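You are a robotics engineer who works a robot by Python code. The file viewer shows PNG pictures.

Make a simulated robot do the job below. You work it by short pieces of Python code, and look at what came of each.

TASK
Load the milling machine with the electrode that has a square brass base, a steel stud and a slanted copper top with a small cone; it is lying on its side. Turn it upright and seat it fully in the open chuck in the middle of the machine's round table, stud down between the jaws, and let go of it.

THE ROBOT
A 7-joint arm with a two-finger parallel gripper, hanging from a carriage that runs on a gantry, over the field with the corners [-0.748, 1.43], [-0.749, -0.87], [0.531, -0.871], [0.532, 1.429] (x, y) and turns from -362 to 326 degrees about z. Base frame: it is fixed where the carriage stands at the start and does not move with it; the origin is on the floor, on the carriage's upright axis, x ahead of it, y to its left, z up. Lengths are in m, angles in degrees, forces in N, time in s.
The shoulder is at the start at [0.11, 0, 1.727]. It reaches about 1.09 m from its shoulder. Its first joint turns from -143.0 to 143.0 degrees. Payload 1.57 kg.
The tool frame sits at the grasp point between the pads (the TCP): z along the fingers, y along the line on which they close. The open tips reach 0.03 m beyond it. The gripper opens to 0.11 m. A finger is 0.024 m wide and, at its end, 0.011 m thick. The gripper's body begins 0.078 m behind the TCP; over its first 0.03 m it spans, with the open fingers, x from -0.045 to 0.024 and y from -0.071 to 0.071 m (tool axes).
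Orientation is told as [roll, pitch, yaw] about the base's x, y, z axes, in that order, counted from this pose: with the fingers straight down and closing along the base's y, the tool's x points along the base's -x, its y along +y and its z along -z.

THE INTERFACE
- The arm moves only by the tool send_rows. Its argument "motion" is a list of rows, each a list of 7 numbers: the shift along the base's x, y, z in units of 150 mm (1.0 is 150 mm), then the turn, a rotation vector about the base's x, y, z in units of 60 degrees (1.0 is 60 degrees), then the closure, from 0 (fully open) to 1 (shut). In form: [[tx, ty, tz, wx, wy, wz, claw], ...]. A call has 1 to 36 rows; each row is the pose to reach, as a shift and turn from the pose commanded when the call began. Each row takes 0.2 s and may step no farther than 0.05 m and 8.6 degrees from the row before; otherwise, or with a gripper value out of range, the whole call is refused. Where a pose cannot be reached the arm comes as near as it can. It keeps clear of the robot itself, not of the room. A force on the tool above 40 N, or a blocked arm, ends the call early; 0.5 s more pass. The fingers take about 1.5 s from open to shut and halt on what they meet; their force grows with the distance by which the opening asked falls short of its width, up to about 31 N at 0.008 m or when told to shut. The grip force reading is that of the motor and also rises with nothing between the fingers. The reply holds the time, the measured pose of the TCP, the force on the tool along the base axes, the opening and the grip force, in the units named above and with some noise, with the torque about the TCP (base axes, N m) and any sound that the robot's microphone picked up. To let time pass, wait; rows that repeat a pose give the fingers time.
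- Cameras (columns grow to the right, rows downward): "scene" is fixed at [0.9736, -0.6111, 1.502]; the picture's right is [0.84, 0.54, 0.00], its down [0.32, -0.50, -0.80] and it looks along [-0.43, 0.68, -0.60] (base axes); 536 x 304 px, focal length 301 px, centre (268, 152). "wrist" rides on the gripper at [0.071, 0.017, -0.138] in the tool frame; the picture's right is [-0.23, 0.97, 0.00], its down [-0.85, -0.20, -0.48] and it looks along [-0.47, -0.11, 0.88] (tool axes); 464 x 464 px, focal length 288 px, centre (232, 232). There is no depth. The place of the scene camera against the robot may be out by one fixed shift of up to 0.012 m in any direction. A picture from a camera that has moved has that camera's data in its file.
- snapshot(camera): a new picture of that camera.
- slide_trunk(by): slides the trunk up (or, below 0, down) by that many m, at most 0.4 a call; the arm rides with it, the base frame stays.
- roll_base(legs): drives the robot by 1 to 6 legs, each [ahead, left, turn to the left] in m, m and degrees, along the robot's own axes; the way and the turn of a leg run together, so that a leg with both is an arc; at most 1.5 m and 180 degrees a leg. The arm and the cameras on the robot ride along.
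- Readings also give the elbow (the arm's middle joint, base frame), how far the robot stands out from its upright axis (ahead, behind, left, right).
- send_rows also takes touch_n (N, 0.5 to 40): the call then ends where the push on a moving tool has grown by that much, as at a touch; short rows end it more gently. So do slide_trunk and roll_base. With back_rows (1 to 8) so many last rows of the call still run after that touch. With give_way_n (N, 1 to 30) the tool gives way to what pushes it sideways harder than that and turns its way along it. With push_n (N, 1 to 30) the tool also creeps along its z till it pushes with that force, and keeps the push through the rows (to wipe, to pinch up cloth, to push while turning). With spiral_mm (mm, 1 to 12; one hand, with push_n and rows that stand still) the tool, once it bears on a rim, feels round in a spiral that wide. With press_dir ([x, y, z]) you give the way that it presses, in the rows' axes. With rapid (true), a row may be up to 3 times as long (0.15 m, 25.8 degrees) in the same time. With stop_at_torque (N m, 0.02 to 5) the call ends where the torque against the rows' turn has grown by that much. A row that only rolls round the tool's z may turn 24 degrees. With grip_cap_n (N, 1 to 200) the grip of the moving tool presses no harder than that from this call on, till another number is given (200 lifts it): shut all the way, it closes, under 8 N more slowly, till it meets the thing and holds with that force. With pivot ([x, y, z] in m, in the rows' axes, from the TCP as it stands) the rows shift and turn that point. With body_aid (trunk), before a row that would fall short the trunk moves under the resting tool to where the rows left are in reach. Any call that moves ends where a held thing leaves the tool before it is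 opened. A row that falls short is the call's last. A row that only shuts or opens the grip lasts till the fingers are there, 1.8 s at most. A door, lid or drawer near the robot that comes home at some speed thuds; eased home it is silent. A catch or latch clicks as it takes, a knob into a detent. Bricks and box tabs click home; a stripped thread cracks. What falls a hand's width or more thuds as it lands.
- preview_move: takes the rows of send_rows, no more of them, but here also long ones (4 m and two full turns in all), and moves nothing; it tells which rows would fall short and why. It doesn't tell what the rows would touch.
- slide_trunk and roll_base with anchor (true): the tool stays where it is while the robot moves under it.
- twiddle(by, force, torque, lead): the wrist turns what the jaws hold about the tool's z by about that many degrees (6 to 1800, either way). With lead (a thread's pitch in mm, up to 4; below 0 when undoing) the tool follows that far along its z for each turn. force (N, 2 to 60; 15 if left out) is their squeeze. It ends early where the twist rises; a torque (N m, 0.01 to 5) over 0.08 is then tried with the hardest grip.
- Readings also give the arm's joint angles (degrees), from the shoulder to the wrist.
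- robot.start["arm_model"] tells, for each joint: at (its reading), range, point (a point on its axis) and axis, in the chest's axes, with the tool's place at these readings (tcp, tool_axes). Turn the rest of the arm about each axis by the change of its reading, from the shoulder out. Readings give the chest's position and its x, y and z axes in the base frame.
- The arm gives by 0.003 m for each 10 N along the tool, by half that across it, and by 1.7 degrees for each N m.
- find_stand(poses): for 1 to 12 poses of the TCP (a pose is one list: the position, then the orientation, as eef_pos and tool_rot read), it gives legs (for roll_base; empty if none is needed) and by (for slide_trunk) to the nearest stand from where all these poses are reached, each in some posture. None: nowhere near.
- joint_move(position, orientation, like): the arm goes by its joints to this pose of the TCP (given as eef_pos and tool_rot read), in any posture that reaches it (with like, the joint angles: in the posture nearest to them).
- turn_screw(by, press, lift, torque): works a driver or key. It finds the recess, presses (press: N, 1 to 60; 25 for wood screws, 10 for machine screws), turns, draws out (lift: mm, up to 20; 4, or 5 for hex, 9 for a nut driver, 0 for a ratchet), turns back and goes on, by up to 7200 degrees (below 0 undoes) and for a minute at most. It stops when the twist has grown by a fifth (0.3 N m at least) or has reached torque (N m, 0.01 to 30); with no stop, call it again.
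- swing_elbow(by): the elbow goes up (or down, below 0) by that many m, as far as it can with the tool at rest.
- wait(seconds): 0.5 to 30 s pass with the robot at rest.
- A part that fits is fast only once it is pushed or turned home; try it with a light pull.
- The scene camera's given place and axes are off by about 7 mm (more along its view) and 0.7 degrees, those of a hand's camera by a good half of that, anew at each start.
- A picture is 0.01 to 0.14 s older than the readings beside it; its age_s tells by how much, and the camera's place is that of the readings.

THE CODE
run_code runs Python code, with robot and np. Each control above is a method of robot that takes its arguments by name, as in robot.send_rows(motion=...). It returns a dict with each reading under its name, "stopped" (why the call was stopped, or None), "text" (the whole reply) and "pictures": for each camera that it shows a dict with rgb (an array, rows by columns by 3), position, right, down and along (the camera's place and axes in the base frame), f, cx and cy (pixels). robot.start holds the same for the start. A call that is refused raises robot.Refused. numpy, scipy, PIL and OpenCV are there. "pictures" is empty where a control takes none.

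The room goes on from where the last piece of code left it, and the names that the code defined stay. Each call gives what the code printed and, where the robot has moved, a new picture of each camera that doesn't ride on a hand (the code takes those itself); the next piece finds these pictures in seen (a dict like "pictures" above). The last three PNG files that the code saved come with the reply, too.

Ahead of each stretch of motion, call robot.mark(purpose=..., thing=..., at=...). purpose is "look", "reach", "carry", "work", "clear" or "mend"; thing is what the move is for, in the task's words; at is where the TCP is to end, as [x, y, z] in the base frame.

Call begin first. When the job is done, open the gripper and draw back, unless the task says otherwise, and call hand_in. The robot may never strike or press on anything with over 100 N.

Request:
begin()

```text
The code runs in /workdir/runs/start0.
time_s: 0.0
eef_pos: [0.7213, 0.3152, 1.272]
tool_rot: [-0.1, 0.0, 0.0]
force: [-0.4, 0.3, -0.1]
ft_torque: [0.04, -0.01, -0.01]
opening: 0.1102
gripper_force: 0.0
joint angles: [-11.5, 29.8, -10.7, 2.5, -0.3, -33.2, 33.0]
elbow: [0.5385, 0.1952, 1.567]
trunk travel left (down, up): [-0.58, 0.015]
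robot x, y, heading: [-0.0022, 0.0, -0.1]
stands out: [0.789, 0.14, 0.387, 0.1]
chest position: [0.0006, -0.0001, 1.6415]
chest axes: [[1.0, 0.0, 0.0], [0.0, 1.0, 0.0], [0.0, 0.0, 1.0]]
at 0 s; pictures: scene
```

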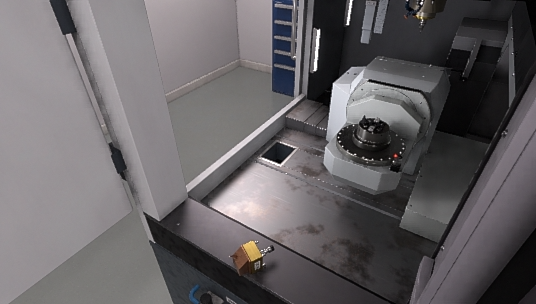

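```python
import numpy as np, cv2, json
from PIL import Image
print({k:(v if k!='pictures' else list(v)) for k,v in robot.start.items()})
s=robot.snapshot(camera='scene'); w=robot.snapshot(camera='wrist')
def info(p): return {k:v for k,v in p.items() if k!='rgb'}
S=s['pictures']['scene']; W=w['pictures']['wrist']
print(info(S)); print(info(W))
Image.fromarray(S['rgb']).resize((536*3,304*3),Image.BICUBIC).save('s0.png')
Image.fromarray(W['rgb']).resize((928,928),Image.BICUBIC).save('w0.png')
```

```text
{'stopped': None, 'text': 'time_s: 0.0\neef_pos: [0.7213, 0.3152, 1.272]\ntool_rot: [-0.1, 0.0, 0.0]\nforce: [-0.4, 0.3, -0.1]\nft_torque: [0.04, -0.01, -0.01]\nopening: 0.1102\ngripper_force: 0.0\njoint angles: [-11.5, 29.8, -10.7, 2.5, -0.3, -33.2, 33.0]\nelbow: [0.5385, 0.1952, 1.567]\ntrunk travel left (down, up): [-0.58, 0.015]\nrobot x, y, heading: [-0.0022, 0.0, -0.1]\nstands out: [0.789, 0.14, 0.387, 0.1]\nchest position: [0.0006, -0.0001, 1.6415]\nchest axes: [[1.0, 0.0, 0.0], [0.0, 1.0, 0.0], [0.0, 0.0, 1.0]]', 'time_s': 0.0, 'eef_pos': [0.7213, 0.3152, 1.272], 'tool_rot': [-0.1, 0.0, 0.0], 'force': [-0.4, 0.3, -0.1], 'ft_torque': [0.04, -0.01, -0.01], 'opening': 0.1102, 'gripper_force': 0.0, 'joint angles': [-11.5, 29.8, -10.7, 2.5, -0.3, -33.2, 33.0], 'elbow': [0.5385, 0.1952, 1.567], 'trunk travel left (down, up)': [-0.58, 0.015], 'robot x, y, heading': [-0.0022, 0.0, -0.1], 'stands out': [0.789, 0.14, 0.387, 0.1], 'chest position': [0.0006, -0.0001, 1.6415], 'chest axes': [[1.0, 0.0, 0.0], [0.0, 1.0, 0.0], [0.0, 0.0, 1.0]], 'pictures': ['scene', 'wrist'], 'arm_model': {'at': [-11.54, 29.78, -10.75, 2.54, -0.29, -33.18, 33.0], 'range': [[-141.0, 141.0], [-24.0, 37.0], [-36.0, 36.0], [-17.0, 37.0], [-164.0, 164.0], [-39.0, 39.0], [-172.0, 172.0]], 'point': [[0.11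, 0.0, 0.085], [0.1967, 0.0177, -0.0895], [0.3208, 0.0554, -0.0911], [0.5387, 0.1971, -0.0766], [0.5926, 0.232, -0.0658], [0.7215, 0.3156, -0.1368], [0.7215, 0.3156, -0.1968]], 'axis': [[0.0, 0.0, -1.0], [0.6001, -2.9394, 0.0], [-0.0229, -0.0047, -1.9999], [2.1805, -3.3534, -0.0171], [0.8272, 0.537, 0.1654], [1.6332, -2.5164, 0.0022], [0.0002, -0.0008, -1.0]], 'slides': [False, False, False, False, False, False, False], 'tcp': [0.7215, 0.3154, -0.3698], 'tool_axes': [[-1.0, 0.0003, -0.0002], [0.0003, 1.0, -0.0008], [0.0002, -0.0008, -1.0]]}}
{'position': array([ 0.9736, -0.6111,  1.502 ]), 'right': array([0.8413, 0.5406, 0.    ]), 'down': array([ 0.322 , -0.5011, -0.8033]), 'along': array([-0.4342,  0.6758, -0.5956]), 'f': 301.1, 'cx': 268.0, 'cy': 152.0, 'age_s': 0.114}
{'position': array([0.6512, 0.3312, 1.4106]), 'right': array([0.227 , 0.9739, 0.001 ]), 'down': array([ 0.8552, -0.1998,  0.4784]), 'along': array([ 0.4661, -0.1077, -0.8781]), 'f': 288.2, 'cx': 232.0, 'cy': 232.0, 'age_s': 0.119}
at 0 s; pictures: s0.png, w0.png
```

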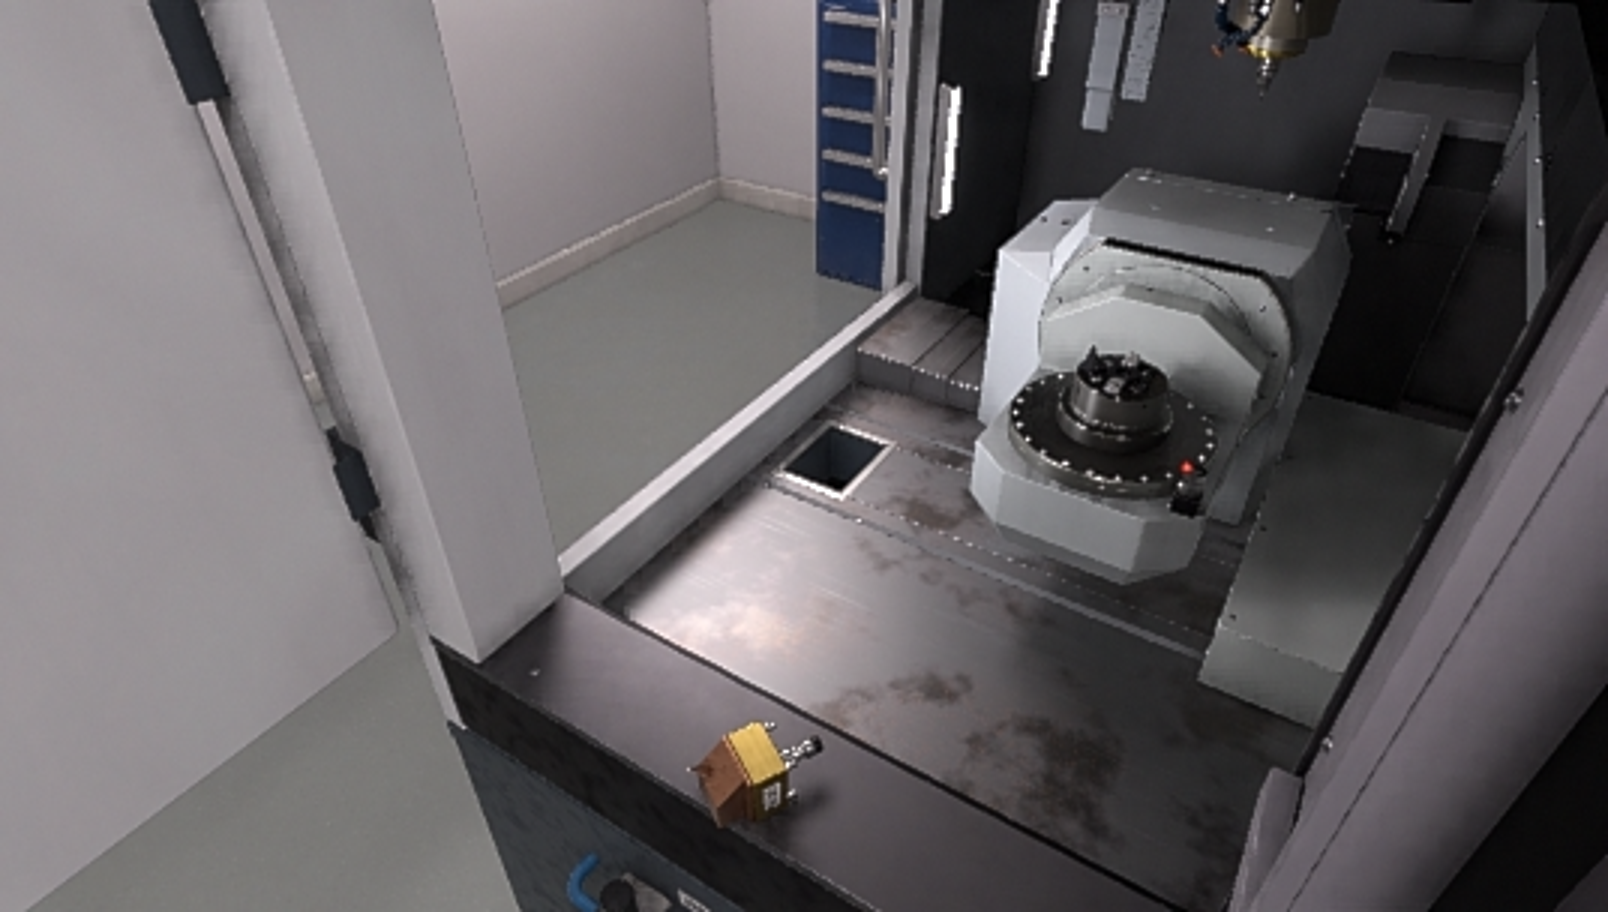

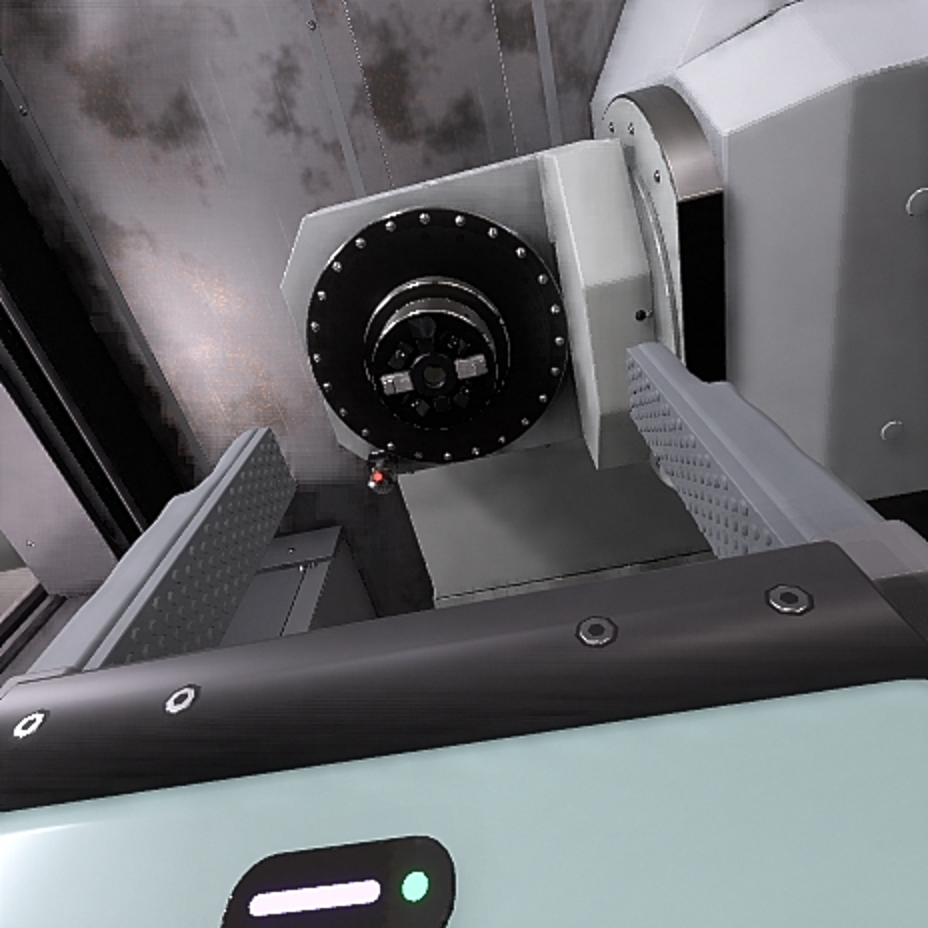

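```python
def crop(p,x0,y0,x1,y1,k,name,gamma=1.0,grid=None):
    a=p['rgb'][y0:y1,x0:x1].astype(np.float32)/255
    a=(np.clip(a,0,1)**gamma*255).astype(np.uint8)
    im=cv2.resize(a,None,fx=k,fy=k,interpolation=cv2.INTER_CUBIC)
    if grid:
        for x in range((x0//grid+1)*grid,x1,grid):
            X=int((x-x0+0.5)*k); cv2.line(im,(X,0),(X,8),(0,255,0),1); cv2.putText(im,str(x),(X-12,20),0,0.4,(0,255,0),1)
        for y in range((y0//grid+1)*grid,y1,grid):
            Y=int((y-y0+0.5)*k); cv2.line(im,(0,Y),(8,Y),(0,255,0),1); cv2.putText(im,str(y),(10,Y+4),0,0.4,(0,255,0),1)
    Image.fromarray(im).save(name); return im
def avg(cam,n=8):
    ps=[robot.snapshot(camera=cam)['pictures'][cam] for i in range(n)]
    p=dict(ps[-1]); p['rgb']=np.mean([q['rgb'].astype(np.float32) for q in ps],0).round().astype(np.uint8)
    for k in ['position','right','down','along']: p[k]=np.mean([q[k] for q in ps],0)
    return p
S0=avg('scene'); W0=avg('wrist')
crop(S0,220,228,290,288,14,'a.png',0.7,10)
crop(S0,335,105,410,170,13,'b.png',0.6,10)
crop(W0,175,135,265,225,11,'c.png',0.5,10);
```

```text
at 0 s; pictures: a.png, b.png, c.png
```

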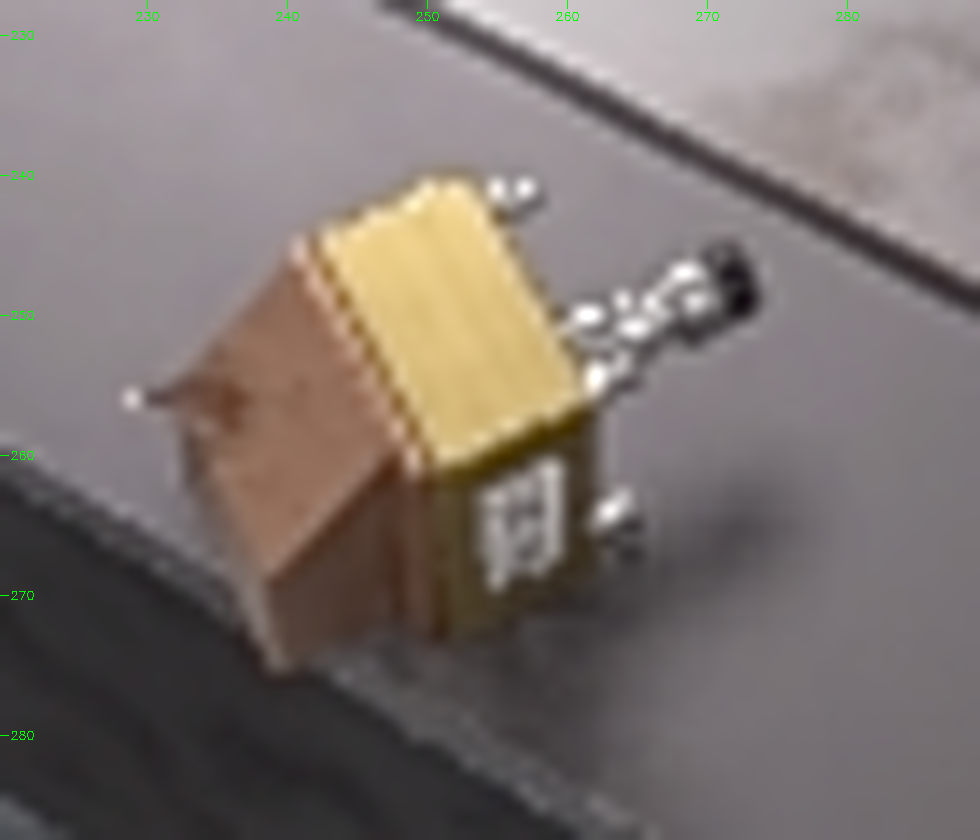

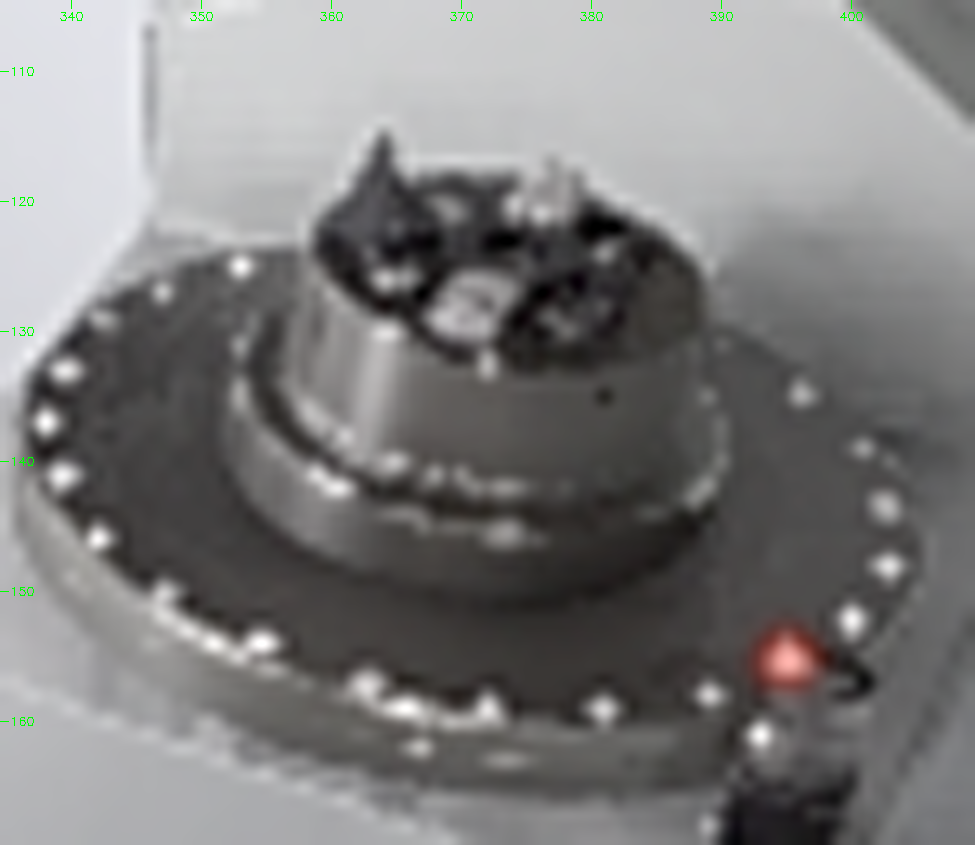

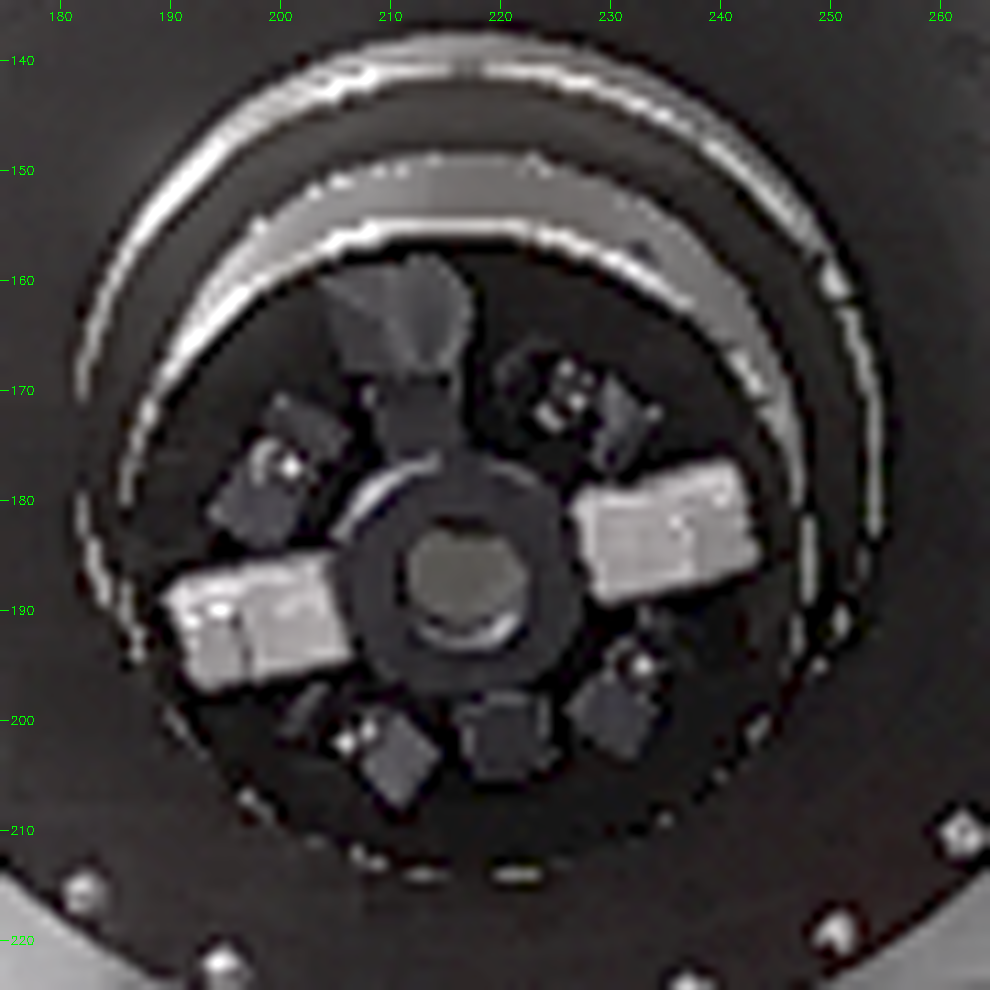

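```python
def ray(p,u,v):
    d=p['along']+p['right']*(u-p['cx'])/p['f']+p['down']*(v-p['cy'])/p['f']
    return np.array(p['position']),d/np.linalg.norm(d)
def proj(p,X):
    r=np.atleast_2d(X)-p['position']; z=r@p['along']
    return np.stack([p['cx']+p['f']*(r@p['right'])/z,p['cy']+p['f']*(r@p['down'])/z],-1)
def tri(*obs):
    A=np.zeros((3,3));b=np.zeros(3);rs=[]
    for p,u,v in obs:
        o,d=ray(p,u,v);M=np.eye(3)-np.outer(d,d);A+=M;b+=M@o;rs.append((o,M))
    X=np.linalg.solve(A,b); return X,[round(float(np.linalg.norm(M@(X-o))),4) for o,M in rs]
def onz(p,u,v,z):
    o,d=ray(p,u,v); return o+d*(z-o[2])/d[2]
np.set_printoptions(precision=4,suppress=True)
print('bore',tri((W0,217,187.5),(S0,373.5,124)))
print('jaw-y',tri((W0,198,191),(S0,371,128)))
print('jaw+y',tri((W0,235,183),(S0,376.5,119.5)))
print('red',tri((W0,188.5,238.5),(S0,395,155.5)))
for z in [0.9,0.95,1.0,1.05,1.1]:
    print(z,[onz(S0,u,v,z) for u,v in [(242.5,245),(251.5,240.5),(261,255.5),(251,260.5)]])
crop(W0,130,80,330,260,5,'c.png',0.6,20);
crop(S0,120,150,440,304,4,'a.png',0.6,20);
```

```text
bore (array([0.801 , 0.2772, 0.991 ]), [0.0078, 0.0078])
jaw-y (array([0.8008, 0.2476, 0.9914]), [0.0089, 0.0089])
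jaw+y (array([0.8006, 0.3062, 0.9931]), [0.0088, 0.0088])
red (array([0.898 , 0.1963, 0.9532]), [0.0084, 0.0084])
0.9 [array([ 0.6839, -0.272 ,  0.9   ]), array([ 0.6945, -0.25  ,  0.9   ]), array([ 0.7367, -0.272 ,  0.9   ]), array([ 0.7249, -0.295 ,  0.9   ])]
0.95 [array([ 0.708 , -0.3002,  0.95  ]), array([ 0.7176, -0.28  ,  0.95  ]), array([ 0.7564, -0.3002,  0.95  ]), array([ 0.7455, -0.3213,  0.95  ])]
1.0 [array([ 0.732 , -0.3283,  1.    ]), array([ 0.7408, -0.31  ,  1.    ]), array([ 0.776 , -0.3284,  1.    ]), array([ 0.7662, -0.3475,  1.    ])]
1.05 [array([ 0.7561, -0.3565,  1.05  ]), array([ 0.764, -0.34 ,  1.05 ]), array([ 0.7957, -0.3565,  1.05  ]), array([ 0.7869, -0.3738,  1.05  ])]
1.1 [array([ 0.7802, -0.3847,  1.1   ]), array([ 0.7872, -0.37  ,  1.1   ]), array([ 0.8154, -0.3847,  1.1   ]), array([ 0.8075, -0.4   ,  1.1   ])]
at 0 s; pictures: c.png, a.png
```

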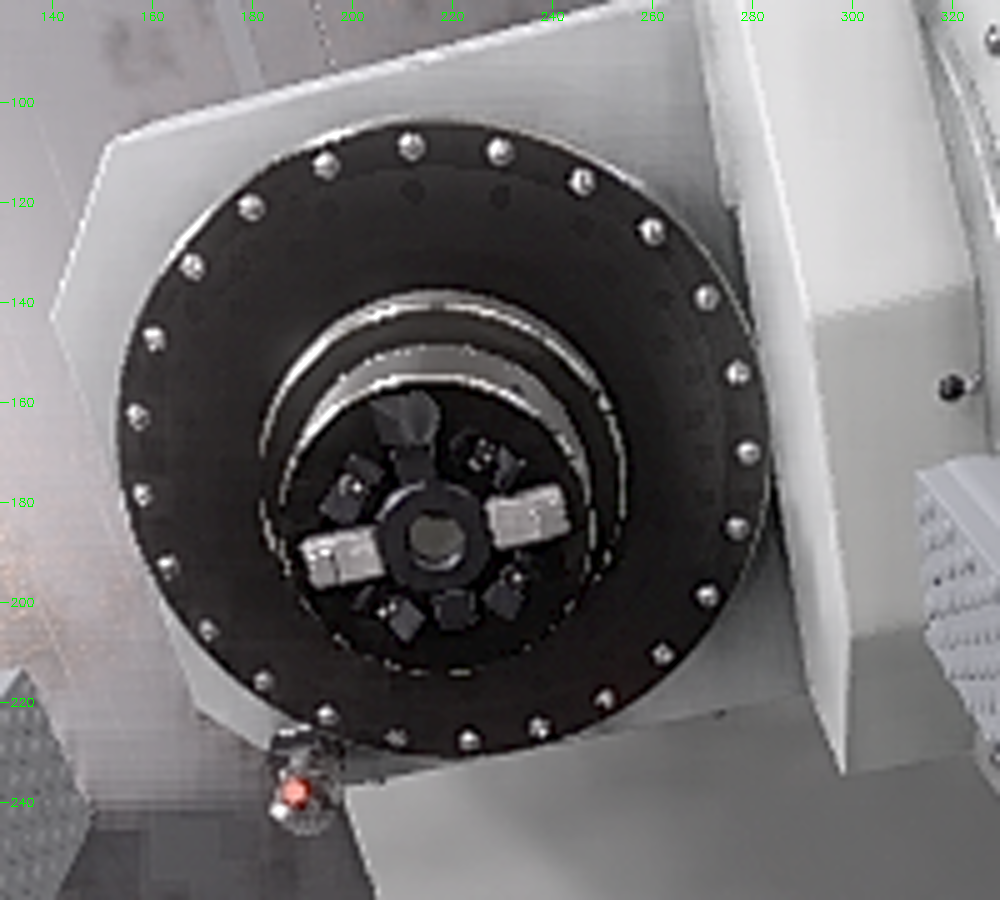

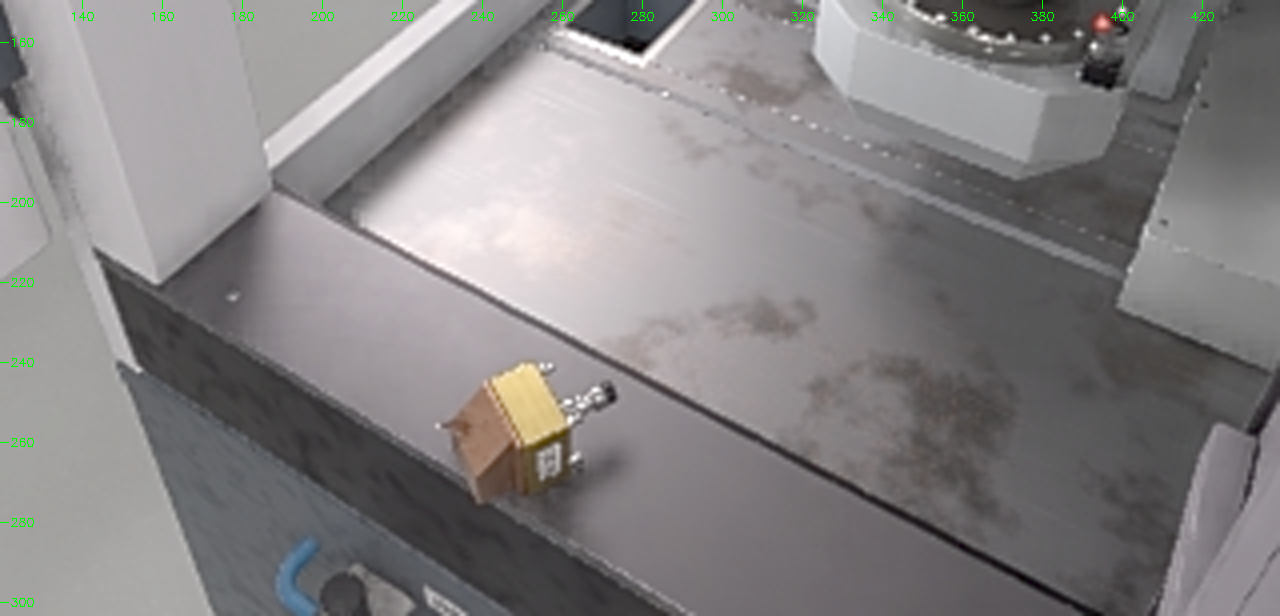

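```python
crop(W0,0,0,232,400,3,'c.png',0.5,20);
crop(S0,0,0,536,304,3,'a.png',0.6,20);
crop(S0,330,0,536,130,6,'b.png',0.45,20);
for z in [0.8,0.85,0.9]:
    print(z,[onz(S0,u,v,z) for u,v in [(160,220),(187,197),(143,212),(385,302),(290,303)]])
```

```text
0.8 [array([ 0.3744, -0.278 ,  0.8   ]), array([ 0.3729, -0.1643,  0.8   ]), array([ 0.3054, -0.2845,  0.8   ]), array([ 1.011 , -0.1626,  0.8   ]), array([ 0.8251, -0.2849,  0.8   ])]
0.85 [array([ 0.4171, -0.3017,  0.85  ]), array([ 0.4157, -0.1961,  0.85  ]), array([ 0.353 , -0.3078,  0.85  ]), array([ 1.0084, -0.1945,  0.85  ]), array([ 0.8357, -0.3081,  0.85  ])]
0.9 [array([ 0.4597, -0.3254,  0.9   ]), array([ 0.4585, -0.228 ,  0.9   ]), array([ 0.4006, -0.3311,  0.9   ]), array([ 1.0057, -0.2265,  0.9   ]), array([ 0.8462, -0.3313,  0.9   ])]
at 0 s; pictures: c.png, a.png, b.png
```

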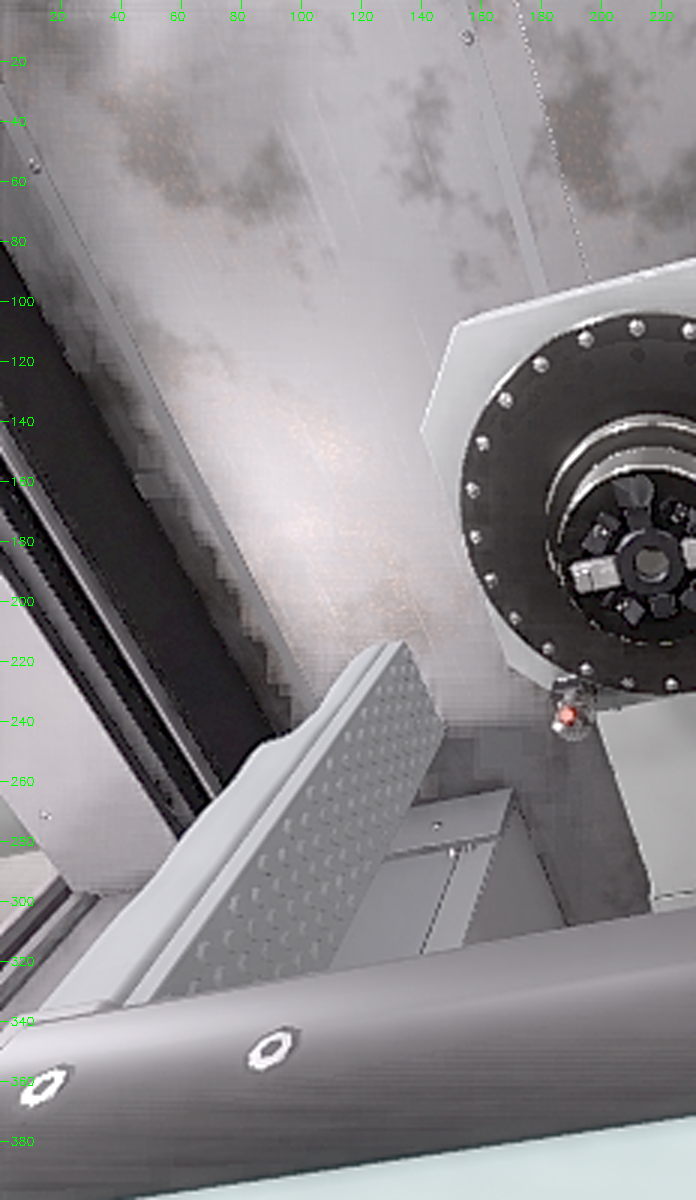

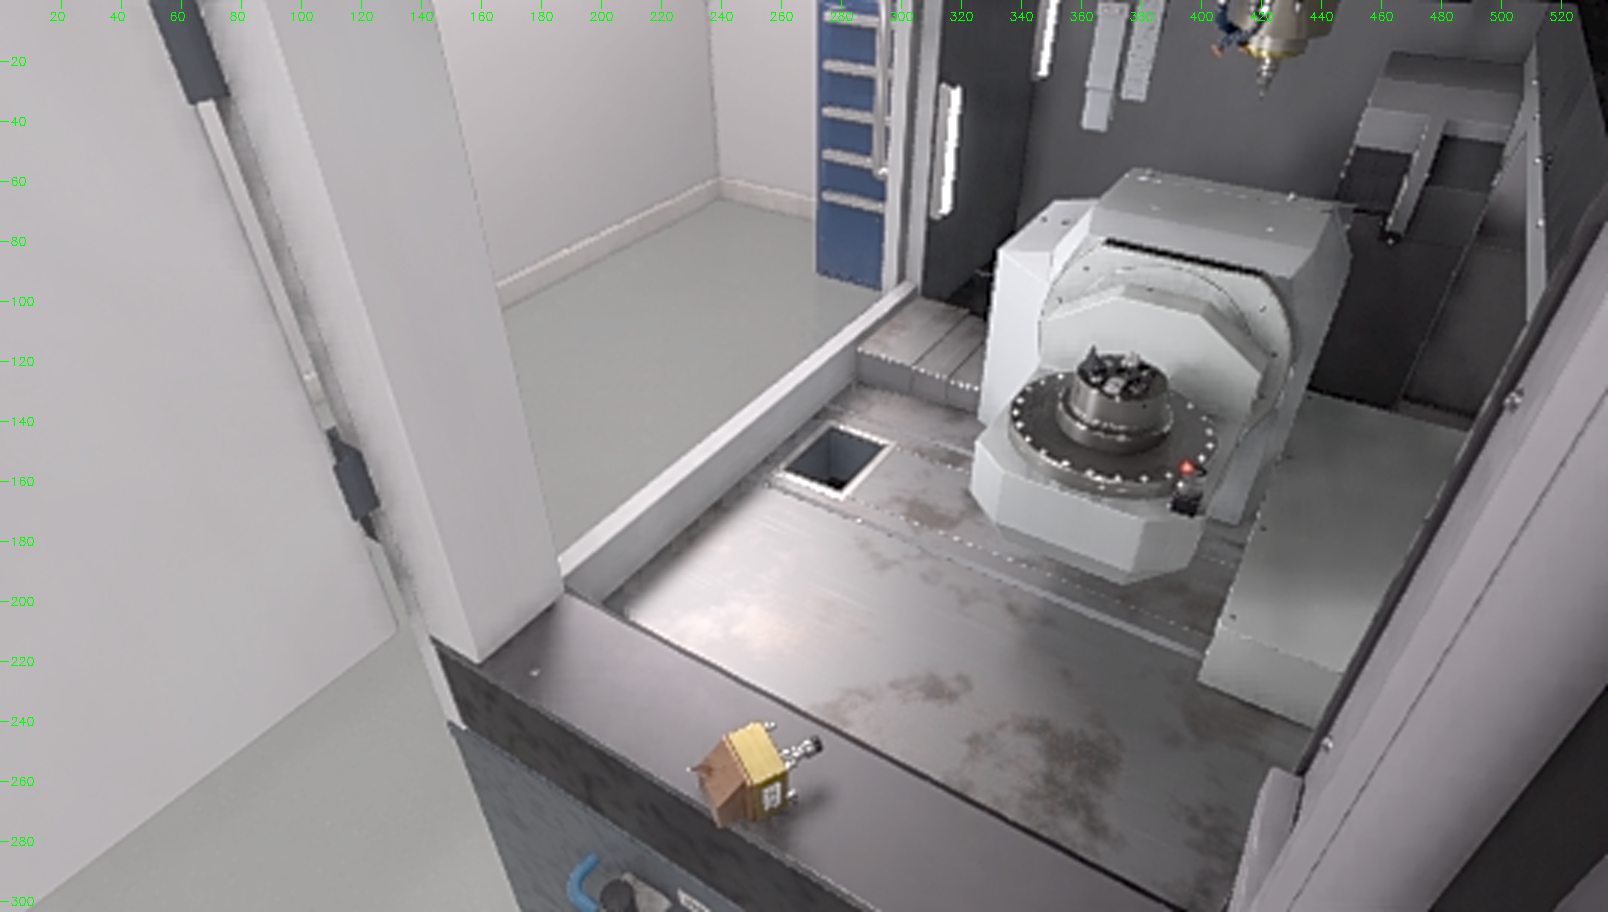

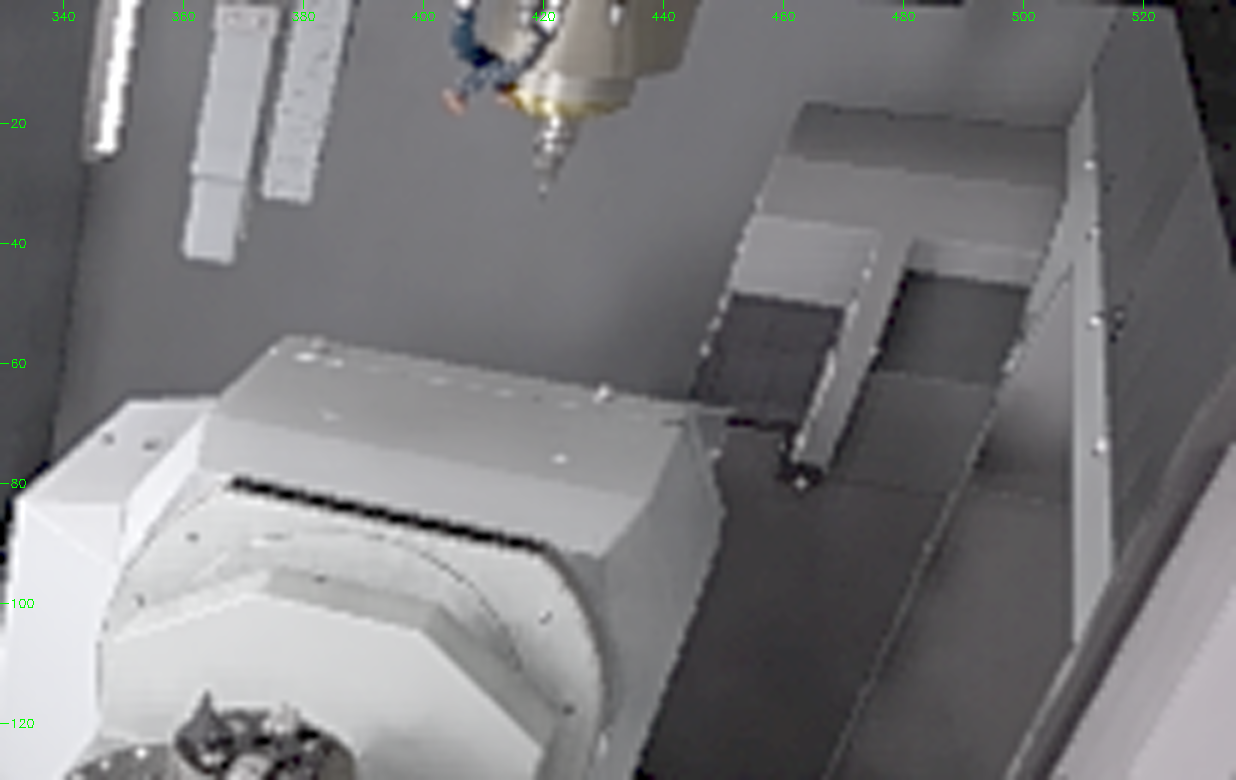

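```python
for z in [0.8,0.85,0.9]:
    print(z,'inner',[onz(W0,u,v,z) for u,v in [(0,170),(57,280)]],'outer',[onz(W0,u,v,z) for u,v in [(0,263),(22,292)]],'screw',onz(W0,15.5,272,z))
# sill screw in scene
for z in [0.8,0.85,0.9]: print(z,onz(S0,178,224,z))
# pillar's inner edge going up
o,d=ray(S0,145,0); print([o+d*t for t in (0.5,0.6,0.7,0.75,0.8)])
# spindle
o,d=ray(S0,420,31); print([ (o+d*t, proj(W0,o+d*t)) for t in (0.8,0.9,1.0,1.1,1.2,1.3,1.4)])
am=robot.start['arm_model']
from scipy.spatial.transform import Rotation as Rot
P=np.array(am['point']);A=np.array(am['axis']);q0=np.array(am['at'])
def fk(q,chest=(0,0,1.6415),head=0):
    Rm=np.eye(3);t=np.zeros(3);pts=[]
    for i in range(7):
        pts.append(Rm@P[i]+t)
        Ri=Rot.from_rotvec(A[i]*np.radians(q[i]-q0[i])).as_matrix()
        t=Rm@(P[i]-Ri@P[i])+t; Rm=Rm@Ri
    pts.append(Rm@np.array(am['tcp'])+t)
    H=Rot.from_euler('z',head,degrees=True).as_matrix()
    return np.array(pts)@H.T+np.array(chest), H@Rm@np.array(am['tool_axes']).T
print(fk(q0)); print(fk(np.zeros(7)))
```

```text
0.8 inner [array([ 0.713 , -0.1966,  0.8   ]), array([ 1.0109, -0.2284,  0.8   ])] outer [array([ 0.9282, -0.3427,  0.8   ]), array([ 1.0263, -0.3419,  0.8   ])] screw [ 0.9625 -0.3204  0.8   ]
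0.85 inner [array([ 0.7079, -0.1534,  0.85  ]), array([ 0.9814, -0.1826,  0.85  ])] outer [array([ 0.9055, -0.2875,  0.85  ]), array([ 0.9956, -0.2867,  0.85  ])] screw [ 0.937  -0.2671  0.85  ]
0.9 inner [array([ 0.7029, -0.1102,  0.9   ]), array([ 0.952 , -0.1368,  0.9   ])] outer [array([ 0.8828, -0.2323,  0.9   ]), array([ 0.9649, -0.2316,  0.9   ])] screw [ 0.9116 -0.2137  0.9   ]
0.8 [ 0.4311 -0.2596  0.8   ]
0.85 [ 0.4698 -0.2846  0.85  ]
0.9 [ 0.5084 -0.3097  0.9   ]
[array([ 0.5792, -0.3142,  1.4223]), array([ 0.5004, -0.2549,  1.4063]), array([ 0.4215, -0.1955,  1.3904]), array([ 0.3821, -0.1658,  1.3824]), array([ 0.3426, -0.1361,  1.3745])]
[(array([0.8802, 0.162 , 1.3186]), array([[ 73.8436, 492.1096]])), (array([0.8686, 0.2586, 1.2957]), array([[202.5507, 431.5687]])), (array([0.8569, 0.3553, 1.2728]), array([[326.1172, 373.4459]])), (array([0.8452, 0.4519, 1.2499]), array([[444.8451, 317.599 ]])), (array([0.8335, 0.5485, 1.2269]), array([[559.0131, 263.897 ]])), (array([0.8219, 0.6452, 1.204 ]), array([[668.879 , 212.2186]])), (array([0.8102, 0.7418, 1.1811]), array([[774.6814, 162.4516]]))]
(array([[0.11  , 0.    , 1.7265],
       [0.1967, 0.0177, 1.552 ],
       [0.3208, 0.0554, 1.5504],
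       [0.5387, 0.1971, 1.5649],
       [0.5926, 0.232 , 1.5757],
       [0.7215, 0.3156, 1.5047],
       [0.7215, 0.3156, 1.4447],
       [0.7215, 0.3154, 1.2717]]), array([[-1.    ,  0.0003,  0.0002],
       [ 0.0003,  1.    , -0.0008],
       [-0.0002, -0.0008, -1.    ]]))
(array([[ 0.11  ,  0.    ,  1.7265],
       [ 0.1985, -0.    ,  1.552 ],
       [ 0.1984,  0.0121,  1.4229],
       [ 0.2157,  0.0122,  1.1631],
       [ 0.2157,  0.0121,  1.098 ],
       [ 0.1202,  0.0121,  0.9583],
       [ 0.1201,  0.0121,  0.8983],
       [ 0.12  ,  0.012 ,  0.7253]]), array([[-1.    ,  0.    , -0.0004],
       [ 0.    ,  1.    , -0.0001],
       [ 0.0004, -0.0001, -1.    ]]))
at 0 s; pictures: none, as the robot has not moved
```

```python
from scipy.optimize import least_squares, minimize
R0=np.diag([-1.,1,-1])
def rpy(R): return Rot.from_matrix(R@R0.T).as_euler('xyz',degrees=True)
def Rof(r): return Rot.from_euler('xyz',r,degrees=True).as_matrix()@R0
def Rpick(head,th):
    a=np.array([np.cos(np.radians(head)),np.sin(np.radians(head)),0]);t=np.radians(th);up=np.array([0,0,1.])
    x=a*np.cos(t)+up*np.sin(t); z=a*np.sin(t)-up*np.cos(t)
    return np.stack([x,np.cross(z,x),z],1)
for th in (25,35,45):
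    Rp=Rpick(64,th); Ri=Rpick(180,th-90)
    pp=[0.70,-0.28,0.875]; pi=[0.787,0.277,1.025]
    print(th,rpy(Rp),rpy(Ri))
    for poses in ([pp+list(rpy(Rp))],[pp+list(rpy(Rp)),pi+list(rpy(Ri))]):
        r=robot.find_stand(poses=[[float(v) for v in p] for p in poses]); print(r['text'] if isinstance(r,dict) else r)
```

```text
25 [   0.   25. -116.] [  0. -65.  -0.]
legs: [[0.075, 0.0, 0.0]]
by: -0.3
legs: [[0.075, 0.0, 0.0]]
by: -0.3
35 [   0.   35. -116.] [  0. -55.  -0.]
legs: []
by: -0.5
legs: []
by: -0.5
45 [   0.   45. -116.] [  0. -45.  -0.]
legs: [[0.075, 0.0, 0.0]]
by: -0.4
legs: [[0.075, 0.0, 0.0]]
by: -0.4
at 0 s; pictures: scene
```

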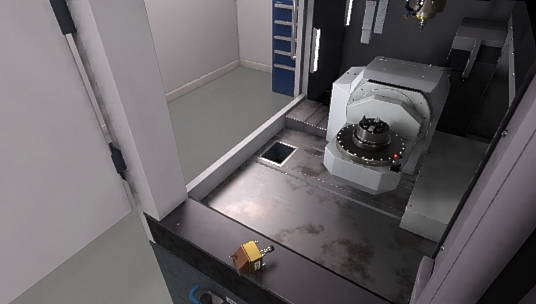

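```python
rng=np.array(am['range'])
def pill(p):
    d=np.maximum(np.maximum(np.array([0.33,-0.31])-p[...,:2],p[...,:2]-np.array([0.41,-0.185])),0); return np.linalg.norm(d,axis=-1)
def dense(pts,n=12): return np.concatenate([np.linspace(pts[i],pts[i+1],n) for i in range(len(pts)-1)])
def ik(pos,R,qi,chest,head=0,w=1e-4):
    def f(q):
        pts,Rm=fk(q,chest,head)
        return np.r_[pts[-1]-pos,0.2*Rot.from_matrix(Rm@R.T).as_rotvec(),w*np.radians(q-qi)*np.linalg.norm(A,axis=1)]
    r=least_squares(f,np.clip(qi,rng[:,0]+.01,rng[:,1]-.01),bounds=(rng[:,0],rng[:,1]),xtol=1e-8)
    return r.x,np.linalg.norm(r.fun[:6])
def path(qi,p0,Ra,p1,Rb,c0,c1,n=10,head=(0,0)):
    rv=Rot.from_matrix(Rb@Ra.T).as_rotvec(); q=qi; out=[]
    for t in np.linspace(0,1,n+1)[1:]:
        c=np.array(c0)*(1-t)+np.array(c1)*t; h=head[0]*(1-t)+head[1]*t
        q,e=ik(np.array(p0)*(1-t)+np.array(p1)*t,Rot.from_rotvec(rv*t).as_matrix()@Ra,q,c,h,1e-3)
        pts,_=fk(q,c,h); out.append((q,e,pill(dense(pts)).min(),pts))
    return out
ps=np.array([0.7213,0.3152,1.272]); pp=np.array([0.70,-0.28,0.875])
for th in (30,40):
  for c in [(0.15,0.0,1.34),(0.15,0.1,1.34),(0.18,0.05,1.34),(0.18,0.1,1.29),(0.18,0.15,1.24),(0.2,0.1,1.34),(0.15,0.1,1.24),(0.12,0.1,1.24)]:
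    o=path(q0,ps,R0,pp,Rpick(64,th),(0,0,1.6415),c,8)
    q,e,cl,pts=o[-1]; print(th,c,q.round(0),'e%.4f cl %.3f'%(e,cl),'j2',pts[1],'elb',pts[3],'wr',pts[5])
```

```text
30 (0.15, 0.0, 1.34) [ 72.  30. -17. -11.  35. -20.  55.] e0.0000 cl 0.000 j2 [ 0.2874 -0.0841  1.2505] elb [ 0.5411 -0.3657  1.2744] wr [ 0.6489 -0.3848  1.0768]
30 (0.15, 0.1, 1.34) [ 67.  29.  -8.  -5.  26. -27.  57.] e0.0000 cl 0.017 j2 [0.2943 0.0184 1.2505] elb [ 0.5195 -0.2977  1.2403] wr [ 0.6489 -0.3848  1.0768]
30 (0.18, 0.05, 1.34) [ 75.  30. -15. -10.  31. -22.  53.] e0.0000 cl 0.000 j2 [ 0.3128 -0.0355  1.2505] elb [ 0.5392 -0.3428  1.2698] wr [ 0.6489 -0.3848  1.0768]
30 (0.18, 0.1, 1.29) [ 73.  32. -11.  -8.  30. -26.  54.] e0.0000 cl 0.015 j2 [0.3151 0.0152 1.2005] elb [ 0.5279 -0.3029  1.2492] wr [ 0.6489 -0.3848  1.0768]
30 (0.18, 0.15, 1.24) [ 81.  31. -15.  -3.  29. -31.  63.] e0.0000 cl 0.020 j2 [0.3043 0.0627 1.1505] elb [ 0.4989 -0.2635  1.1945] wr [ 0.6489 -0.3848  1.0768]
30 (0.2, 0.1, 1.34) [ 76.  30. -12.  -8.  27. -24.  52.] e0.0000 cl 0.023 j2 [0.3318 0.0142 1.2505] elb [ 0.5352 -0.3131  1.2585] wr [ 0.6489 -0.3848  1.0768]
30 (0.15, 0.1, 1.24) [ 59.  34.  -2.  -9.  27. -27.  54.] e0.0000 cl 0.039 j2 [0.3053 0.024  1.1505] elb [ 0.5273 -0.2841  1.2385] wr [ 0.6489 -0.3848  1.0768]
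30 (0.12, 0.1, 1.24) [ 64.  32.  -7.  -6.  29. -29.  61.] e0.0000 cl 0.009 j2 [0.2688 0.0205 1.1505] elb [ 0.5043 -0.2816  1.2164] wr [ 0.6489 -0.3848  1.0768]
40 (0.15, 0.0, 1.34) [ 74.  29. -15. -10.  39. -23.  50.] e0.0000 cl 0.000 j2 [ 0.2841 -0.0852  1.2505] elb [ 0.5153 -0.3895  1.2439] wr [ 0.6343 -0.4147  1.0535]
40 (0.15, 0.1, 1.34) [ 67.  27.  -5.  -3.  32. -31.  54.] e0.0000 cl 0.011 j2 [0.2945 0.0185 1.2505] elb [ 0.4987 -0.3093  1.2004] wr [ 0.6343 -0.4147  1.0535]
40 (0.18, 0.05, 1.34) [ 76.  28. -12.  -8.  35. -25.  49.] e0.0000 cl 0.000 j2 [ 0.3108 -0.036   1.2505] elb [ 0.5148 -0.3621  1.2379] wr [ 0.6343 -0.4147  1.0535]
40 (0.18, 0.1, 1.29) [ 74.  30.  -9.  -6.  34. -29.  51.] e0.0000 cl 0.004 j2 [0.314  0.0148 1.2005] elb [ 0.5065 -0.3213  1.2148] wr [ 0.6343 -0.4147  1.0535]
40 (0.18, 0.15, 1.24) [ 71.  30.  -5.  -3.  33. -34.  55.] e0.0000 cl 0.033 j2 [0.3191 0.0664 1.1505] elb [ 0.4995 -0.2781  1.1728] wr [ 0.6343 -0.4147  1.0535]
40 (0.2, 0.1, 1.34) [ 76.  28.  -9.  -6.  31. -28.  49.] e0.0000 cl 0.015 j2 [0.3315 0.0142 1.2505] elb [ 0.5133 -0.3271  1.223 ] wr [ 0.6343 -0.4147  1.0535]
40 (0.15, 0.1, 1.24) [ 70.  32.  -8.  -6.  35. -31.  55.] e0.0000 cl 0.004 j2 [0.2903 0.0169 1.1505] elb [ 0.4956 -0.3096  1.1976] wr [ 0.6343 -0.4147  1.0534]
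40 (0.12, 0.1, 1.24) [ 65.  31.  -5.  -4.  35. -32.  59.] e0.0000 cl 0.000 j2 [0.2677 0.02   1.1505] elb [ 0.4858 -0.3014  1.1806] wr [ 0.6343 -0.4147  1.0534]
at 0 s; pictures: none, as the robot has not moved
```

```python
sc=np.linalg.norm(A,axis=1)
def best(pos,R,chest,head=0,inits=None):
    res=[]
    for qi in inits or [[40,30,10,0,0,-25,60],[30,30,20,5,-30,-25,90],[25,33,25,0,-40,-25,100]]:
        qi=np.array(qi,float)
        def f(q):
            pts,Rm=fk(q,chest,head)
            d=pill(dense(pts[1:6],8))
            m=np.minimum(q-rng[:,0],rng[:,1]-q)*sc
            return np.r_[10*(pts[-1]-pos),2*Rot.from_matrix(Rm@R.T).as_rotvec(),0.1*np.maximum(0.25-d,0)**1,0.002*np.maximum(8-m,0)]
        r=least_squares(f,qi,bounds=(rng[:,0],rng[:,1]),max_nfev=200)
        pts,Rm=fk(r.x,chest,head)
        res.append((r.cost,r.x,np.linalg.norm(r.fun[:6])/10,pill(dense(pts)).min(),pts))
    return min(res,key=lambda a:a[0])[1:]
for th in (20,30,40):
  for c in [(0.15,0.0,1.34),(0.15,0.1,1.34),(0.15,0.1,1.24),(0.18,0.05,1.34),(0.18,0.1,1.29),(0.18,0.15,1.24),(0.2,0.1,1.34),(0.2,0.1,1.24),(0.1,0.05,1.24)]:
    q,e,cl,pts=best(pp,Rpick(64,th),c,inits=[[30,30,20,5,-30,-25,90]]); print(th,c,q.round(0),'e%.4f cl %.3f'%(e,cl),'j2',pts[1].round(2),'elb',pts[3].round(2),'wr',pts[5].round(2))
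```

```text
20 (0.15, 0.0, 1.34) [ -2.  29.  34.  -5.  18. -27.  45.] e0.0002 cl 0.144 j2 [0.35 0.   1.25] elb [ 0.58 -0.22  1.26] wr [ 0.67 -0.35  1.09]
20 (0.15, 0.1, 1.34) [ 16.  27.  26.  -1.  23. -32.  47.] e0.0001 cl 0.149 j2 [0.35 0.08 1.25] elb [ 0.57 -0.19  1.22] wr [ 0.67 -0.35  1.09]
20 (0.15, 0.1, 1.24) [  8.  30.  31.   1.  15. -36.  50.] e0.0001 cl 0.157 j2 [0.35 0.09 1.15] elb [ 0.57 -0.16  1.17] wr [ 0.67 -0.35  1.09]
20 (0.18, 0.05, 1.34) [  5.  28.  33.  -4.  18. -29.  41.] e0.0001 cl 0.168 j2 [0.38 0.04 1.25] elb [ 0.59 -0.2   1.25] wr [ 0.67 -0.35  1.09]
20 (0.18, 0.1, 1.29) [  9.  29.  32.  -0.  18. -34.  44.] e0.0001 cl 0.172 j2 [0.38 0.09 1.2 ] elb [ 0.59 -0.17  1.2 ] wr [ 0.67 -0.35  1.09]
20 (0.18, 0.15, 1.24) [ 19.  30.  27.   1.  15. -36.  47.] e0.0001 cl 0.169 j2 [0.37 0.12 1.15] elb [ 0.58 -0.16  1.17] wr [ 0.67 -0.35  1.09]
20 (0.2, 0.1, 1.34) [ 12.  27.  31.  -2.  21. -31.  40.] e0.0001 cl 0.181 j2 [0.4  0.08 1.25] elb [ 0.6  -0.18  1.23] wr [ 0.67 -0.35  1.09]
20 (0.2, 0.1, 1.24) [  8.  33.  33.  -2.   5. -33.  43.] e0.0001 cl 0.178 j2 [0.4  0.09 1.15] elb [ 0.59 -0.17  1.2 ] wr [ 0.67 -0.35  1.09]
20 (0.1, 0.05, 1.24) [  1.  30.  31.   1.  17. -36.  56.] e0.0002 cl 0.126 j2 [0.3  0.05 1.15] elb [ 0.55 -0.17  1.17] wr [ 0.67 -0.35  1.09]
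30 (0.15, 0.0, 1.34) [  2.  27.  34.  -4.  30. -31.  41.] e0.0002 cl 0.130 j2 [ 0.35 -0.    1.25] elb [ 0.57 -0.24  1.23] wr [ 0.65 -0.38  1.08]
30 (0.15, 0.1, 1.34) [ 24.  25.  23.   0.  32. -34.  47.] e0.0002 cl 0.121 j2 [0.34 0.06 1.25] elb [ 0.55 -0.22  1.19] wr [ 0.65 -0.38  1.08]
30 (0.15, 0.1, 1.24) [ 18.  30.  27.  -0.  22. -37.  48.] e0.0002 cl 0.130 j2 [0.34 0.07 1.15] elb [ 0.55 -0.2   1.17] wr [ 0.65 -0.38  1.08]
30 (0.18, 0.05, 1.34) [  9.  26.  32.  -2.  31. -33.  39.] e0.0001 cl 0.151 j2 [0.38 0.04 1.25] elb [ 0.58 -0.22  1.22] wr [ 0.65 -0.38  1.08]
30 (0.18, 0.1, 1.29) [ 17.  28.  29.  -0.  26. -36.  43.] e0.0001 cl 0.149 j2 [0.37 0.07 1.2 ] elb [ 0.57 -0.2   1.18] wr [ 0.65 -0.38  1.08]
30 (0.18, 0.15, 1.24) [ 30.  30.  22.  -0.  21. -37.  46.] e0.0002 cl 0.138 j2 [0.37 0.11 1.15] elb [ 0.56 -0.2   1.17] wr [ 0.65 -0.38  1.08]
30 (0.2, 0.1, 1.34) [ 20.  26.  28.  -1.  29. -34.  39.] e0.0001 cl 0.158 j2 [0.39 0.07 1.25] elb [ 0.58 -0.21  1.21] wr [ 0.65 -0.38  1.08]
30 (0.2, 0.1, 1.24) [ 14.  31.  32.  -1.  17. -37.  41.] e0.0001 cl 0.161 j2 [0.4  0.08 1.15] elb [ 0.58 -0.2   1.18] wr [ 0.65 -0.38  1.08]
30 (0.1, 0.05, 1.24) [  9.  29.  29.   1.  25. -37.  54.] e0.0002 cl 0.101 j2 [0.3  0.04 1.15] elb [ 0.53 -0.21  1.16] wr [ 0.65 -0.38  1.08]
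40 (0.15, 0.0, 1.34) [  7.  24.  33.  -3.  42. -35.  40.] e0.0002 cl 0.113 j2 [ 0.35 -0.01  1.25] elb [ 0.55 -0.26  1.2 ] wr [ 0.63 -0.41  1.05]
40 (0.15, 0.1, 1.34) [ 34.  24.  18.   1.  39. -36.  48.] e0.0003 cl 0.089 j2 [0.33 0.05 1.25] elb [ 0.53 -0.25  1.17] wr [ 0.63 -0.41  1.05]
40 (0.15, 0.1, 1.24) [ 28.  29.  23.  -1.  30. -38.  48.] e0.0002 cl 0.103 j2 [0.34 0.06 1.15] elb [ 0.53 -0.24  1.16] wr [ 0.63 -0.41  1.05]
40 (0.18, 0.05, 1.34) [ 16.  24.  30.  -1.  40. -36.  38.] e0.0002 cl 0.130 j2 [0.37 0.03 1.25] elb [ 0.56 -0.25  1.19] wr [ 0.63 -0.41  1.05]
40 (0.18, 0.1, 1.29) [ 27.  27.  24.  -1.  32. -37.  42.] e0.0002 cl 0.123 j2 [0.37 0.06 1.2 ] elb [ 0.55 -0.24  1.17] wr [ 0.63 -0.41  1.05]
40 (0.18, 0.15, 1.24) [ 42.  29.  16.  -0.  30. -38.  48.] e0.0003 cl 0.104 j2 [0.36 0.09 1.15] elb [ 0.53 -0.24  1.15] wr [ 0.63 -0.41  1.05]
40 (0.2, 0.1, 1.34) [ 29.  25.  24.  -0.  37. -37.  39.] e0.0002 cl 0.132 j2 [0.39 0.06 1.25] elb [ 0.56 -0.24  1.18] wr [ 0.63 -0.41  1.05]
40 (0.2, 0.1, 1.24) [ 25.  30.  27.  -2.  24. -38.  40.] e0.0002 cl 0.138 j2 [0.39 0.06 1.15] elb [ 0.56 -0.24  1.17] wr [ 0.63 -0.41  1.05]
40 (0.1, 0.05, 1.24) [ 18.  29.  25.  -0.  33. -37.  53.] e0.0002 cl 0.076 j2 [0.29 0.02 1.15] elb [ 0.52 -0.25  1.15] wr [ 0.63 -0.41  1.05]
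at 0 s; pictures: none, as the robot has not moved
```

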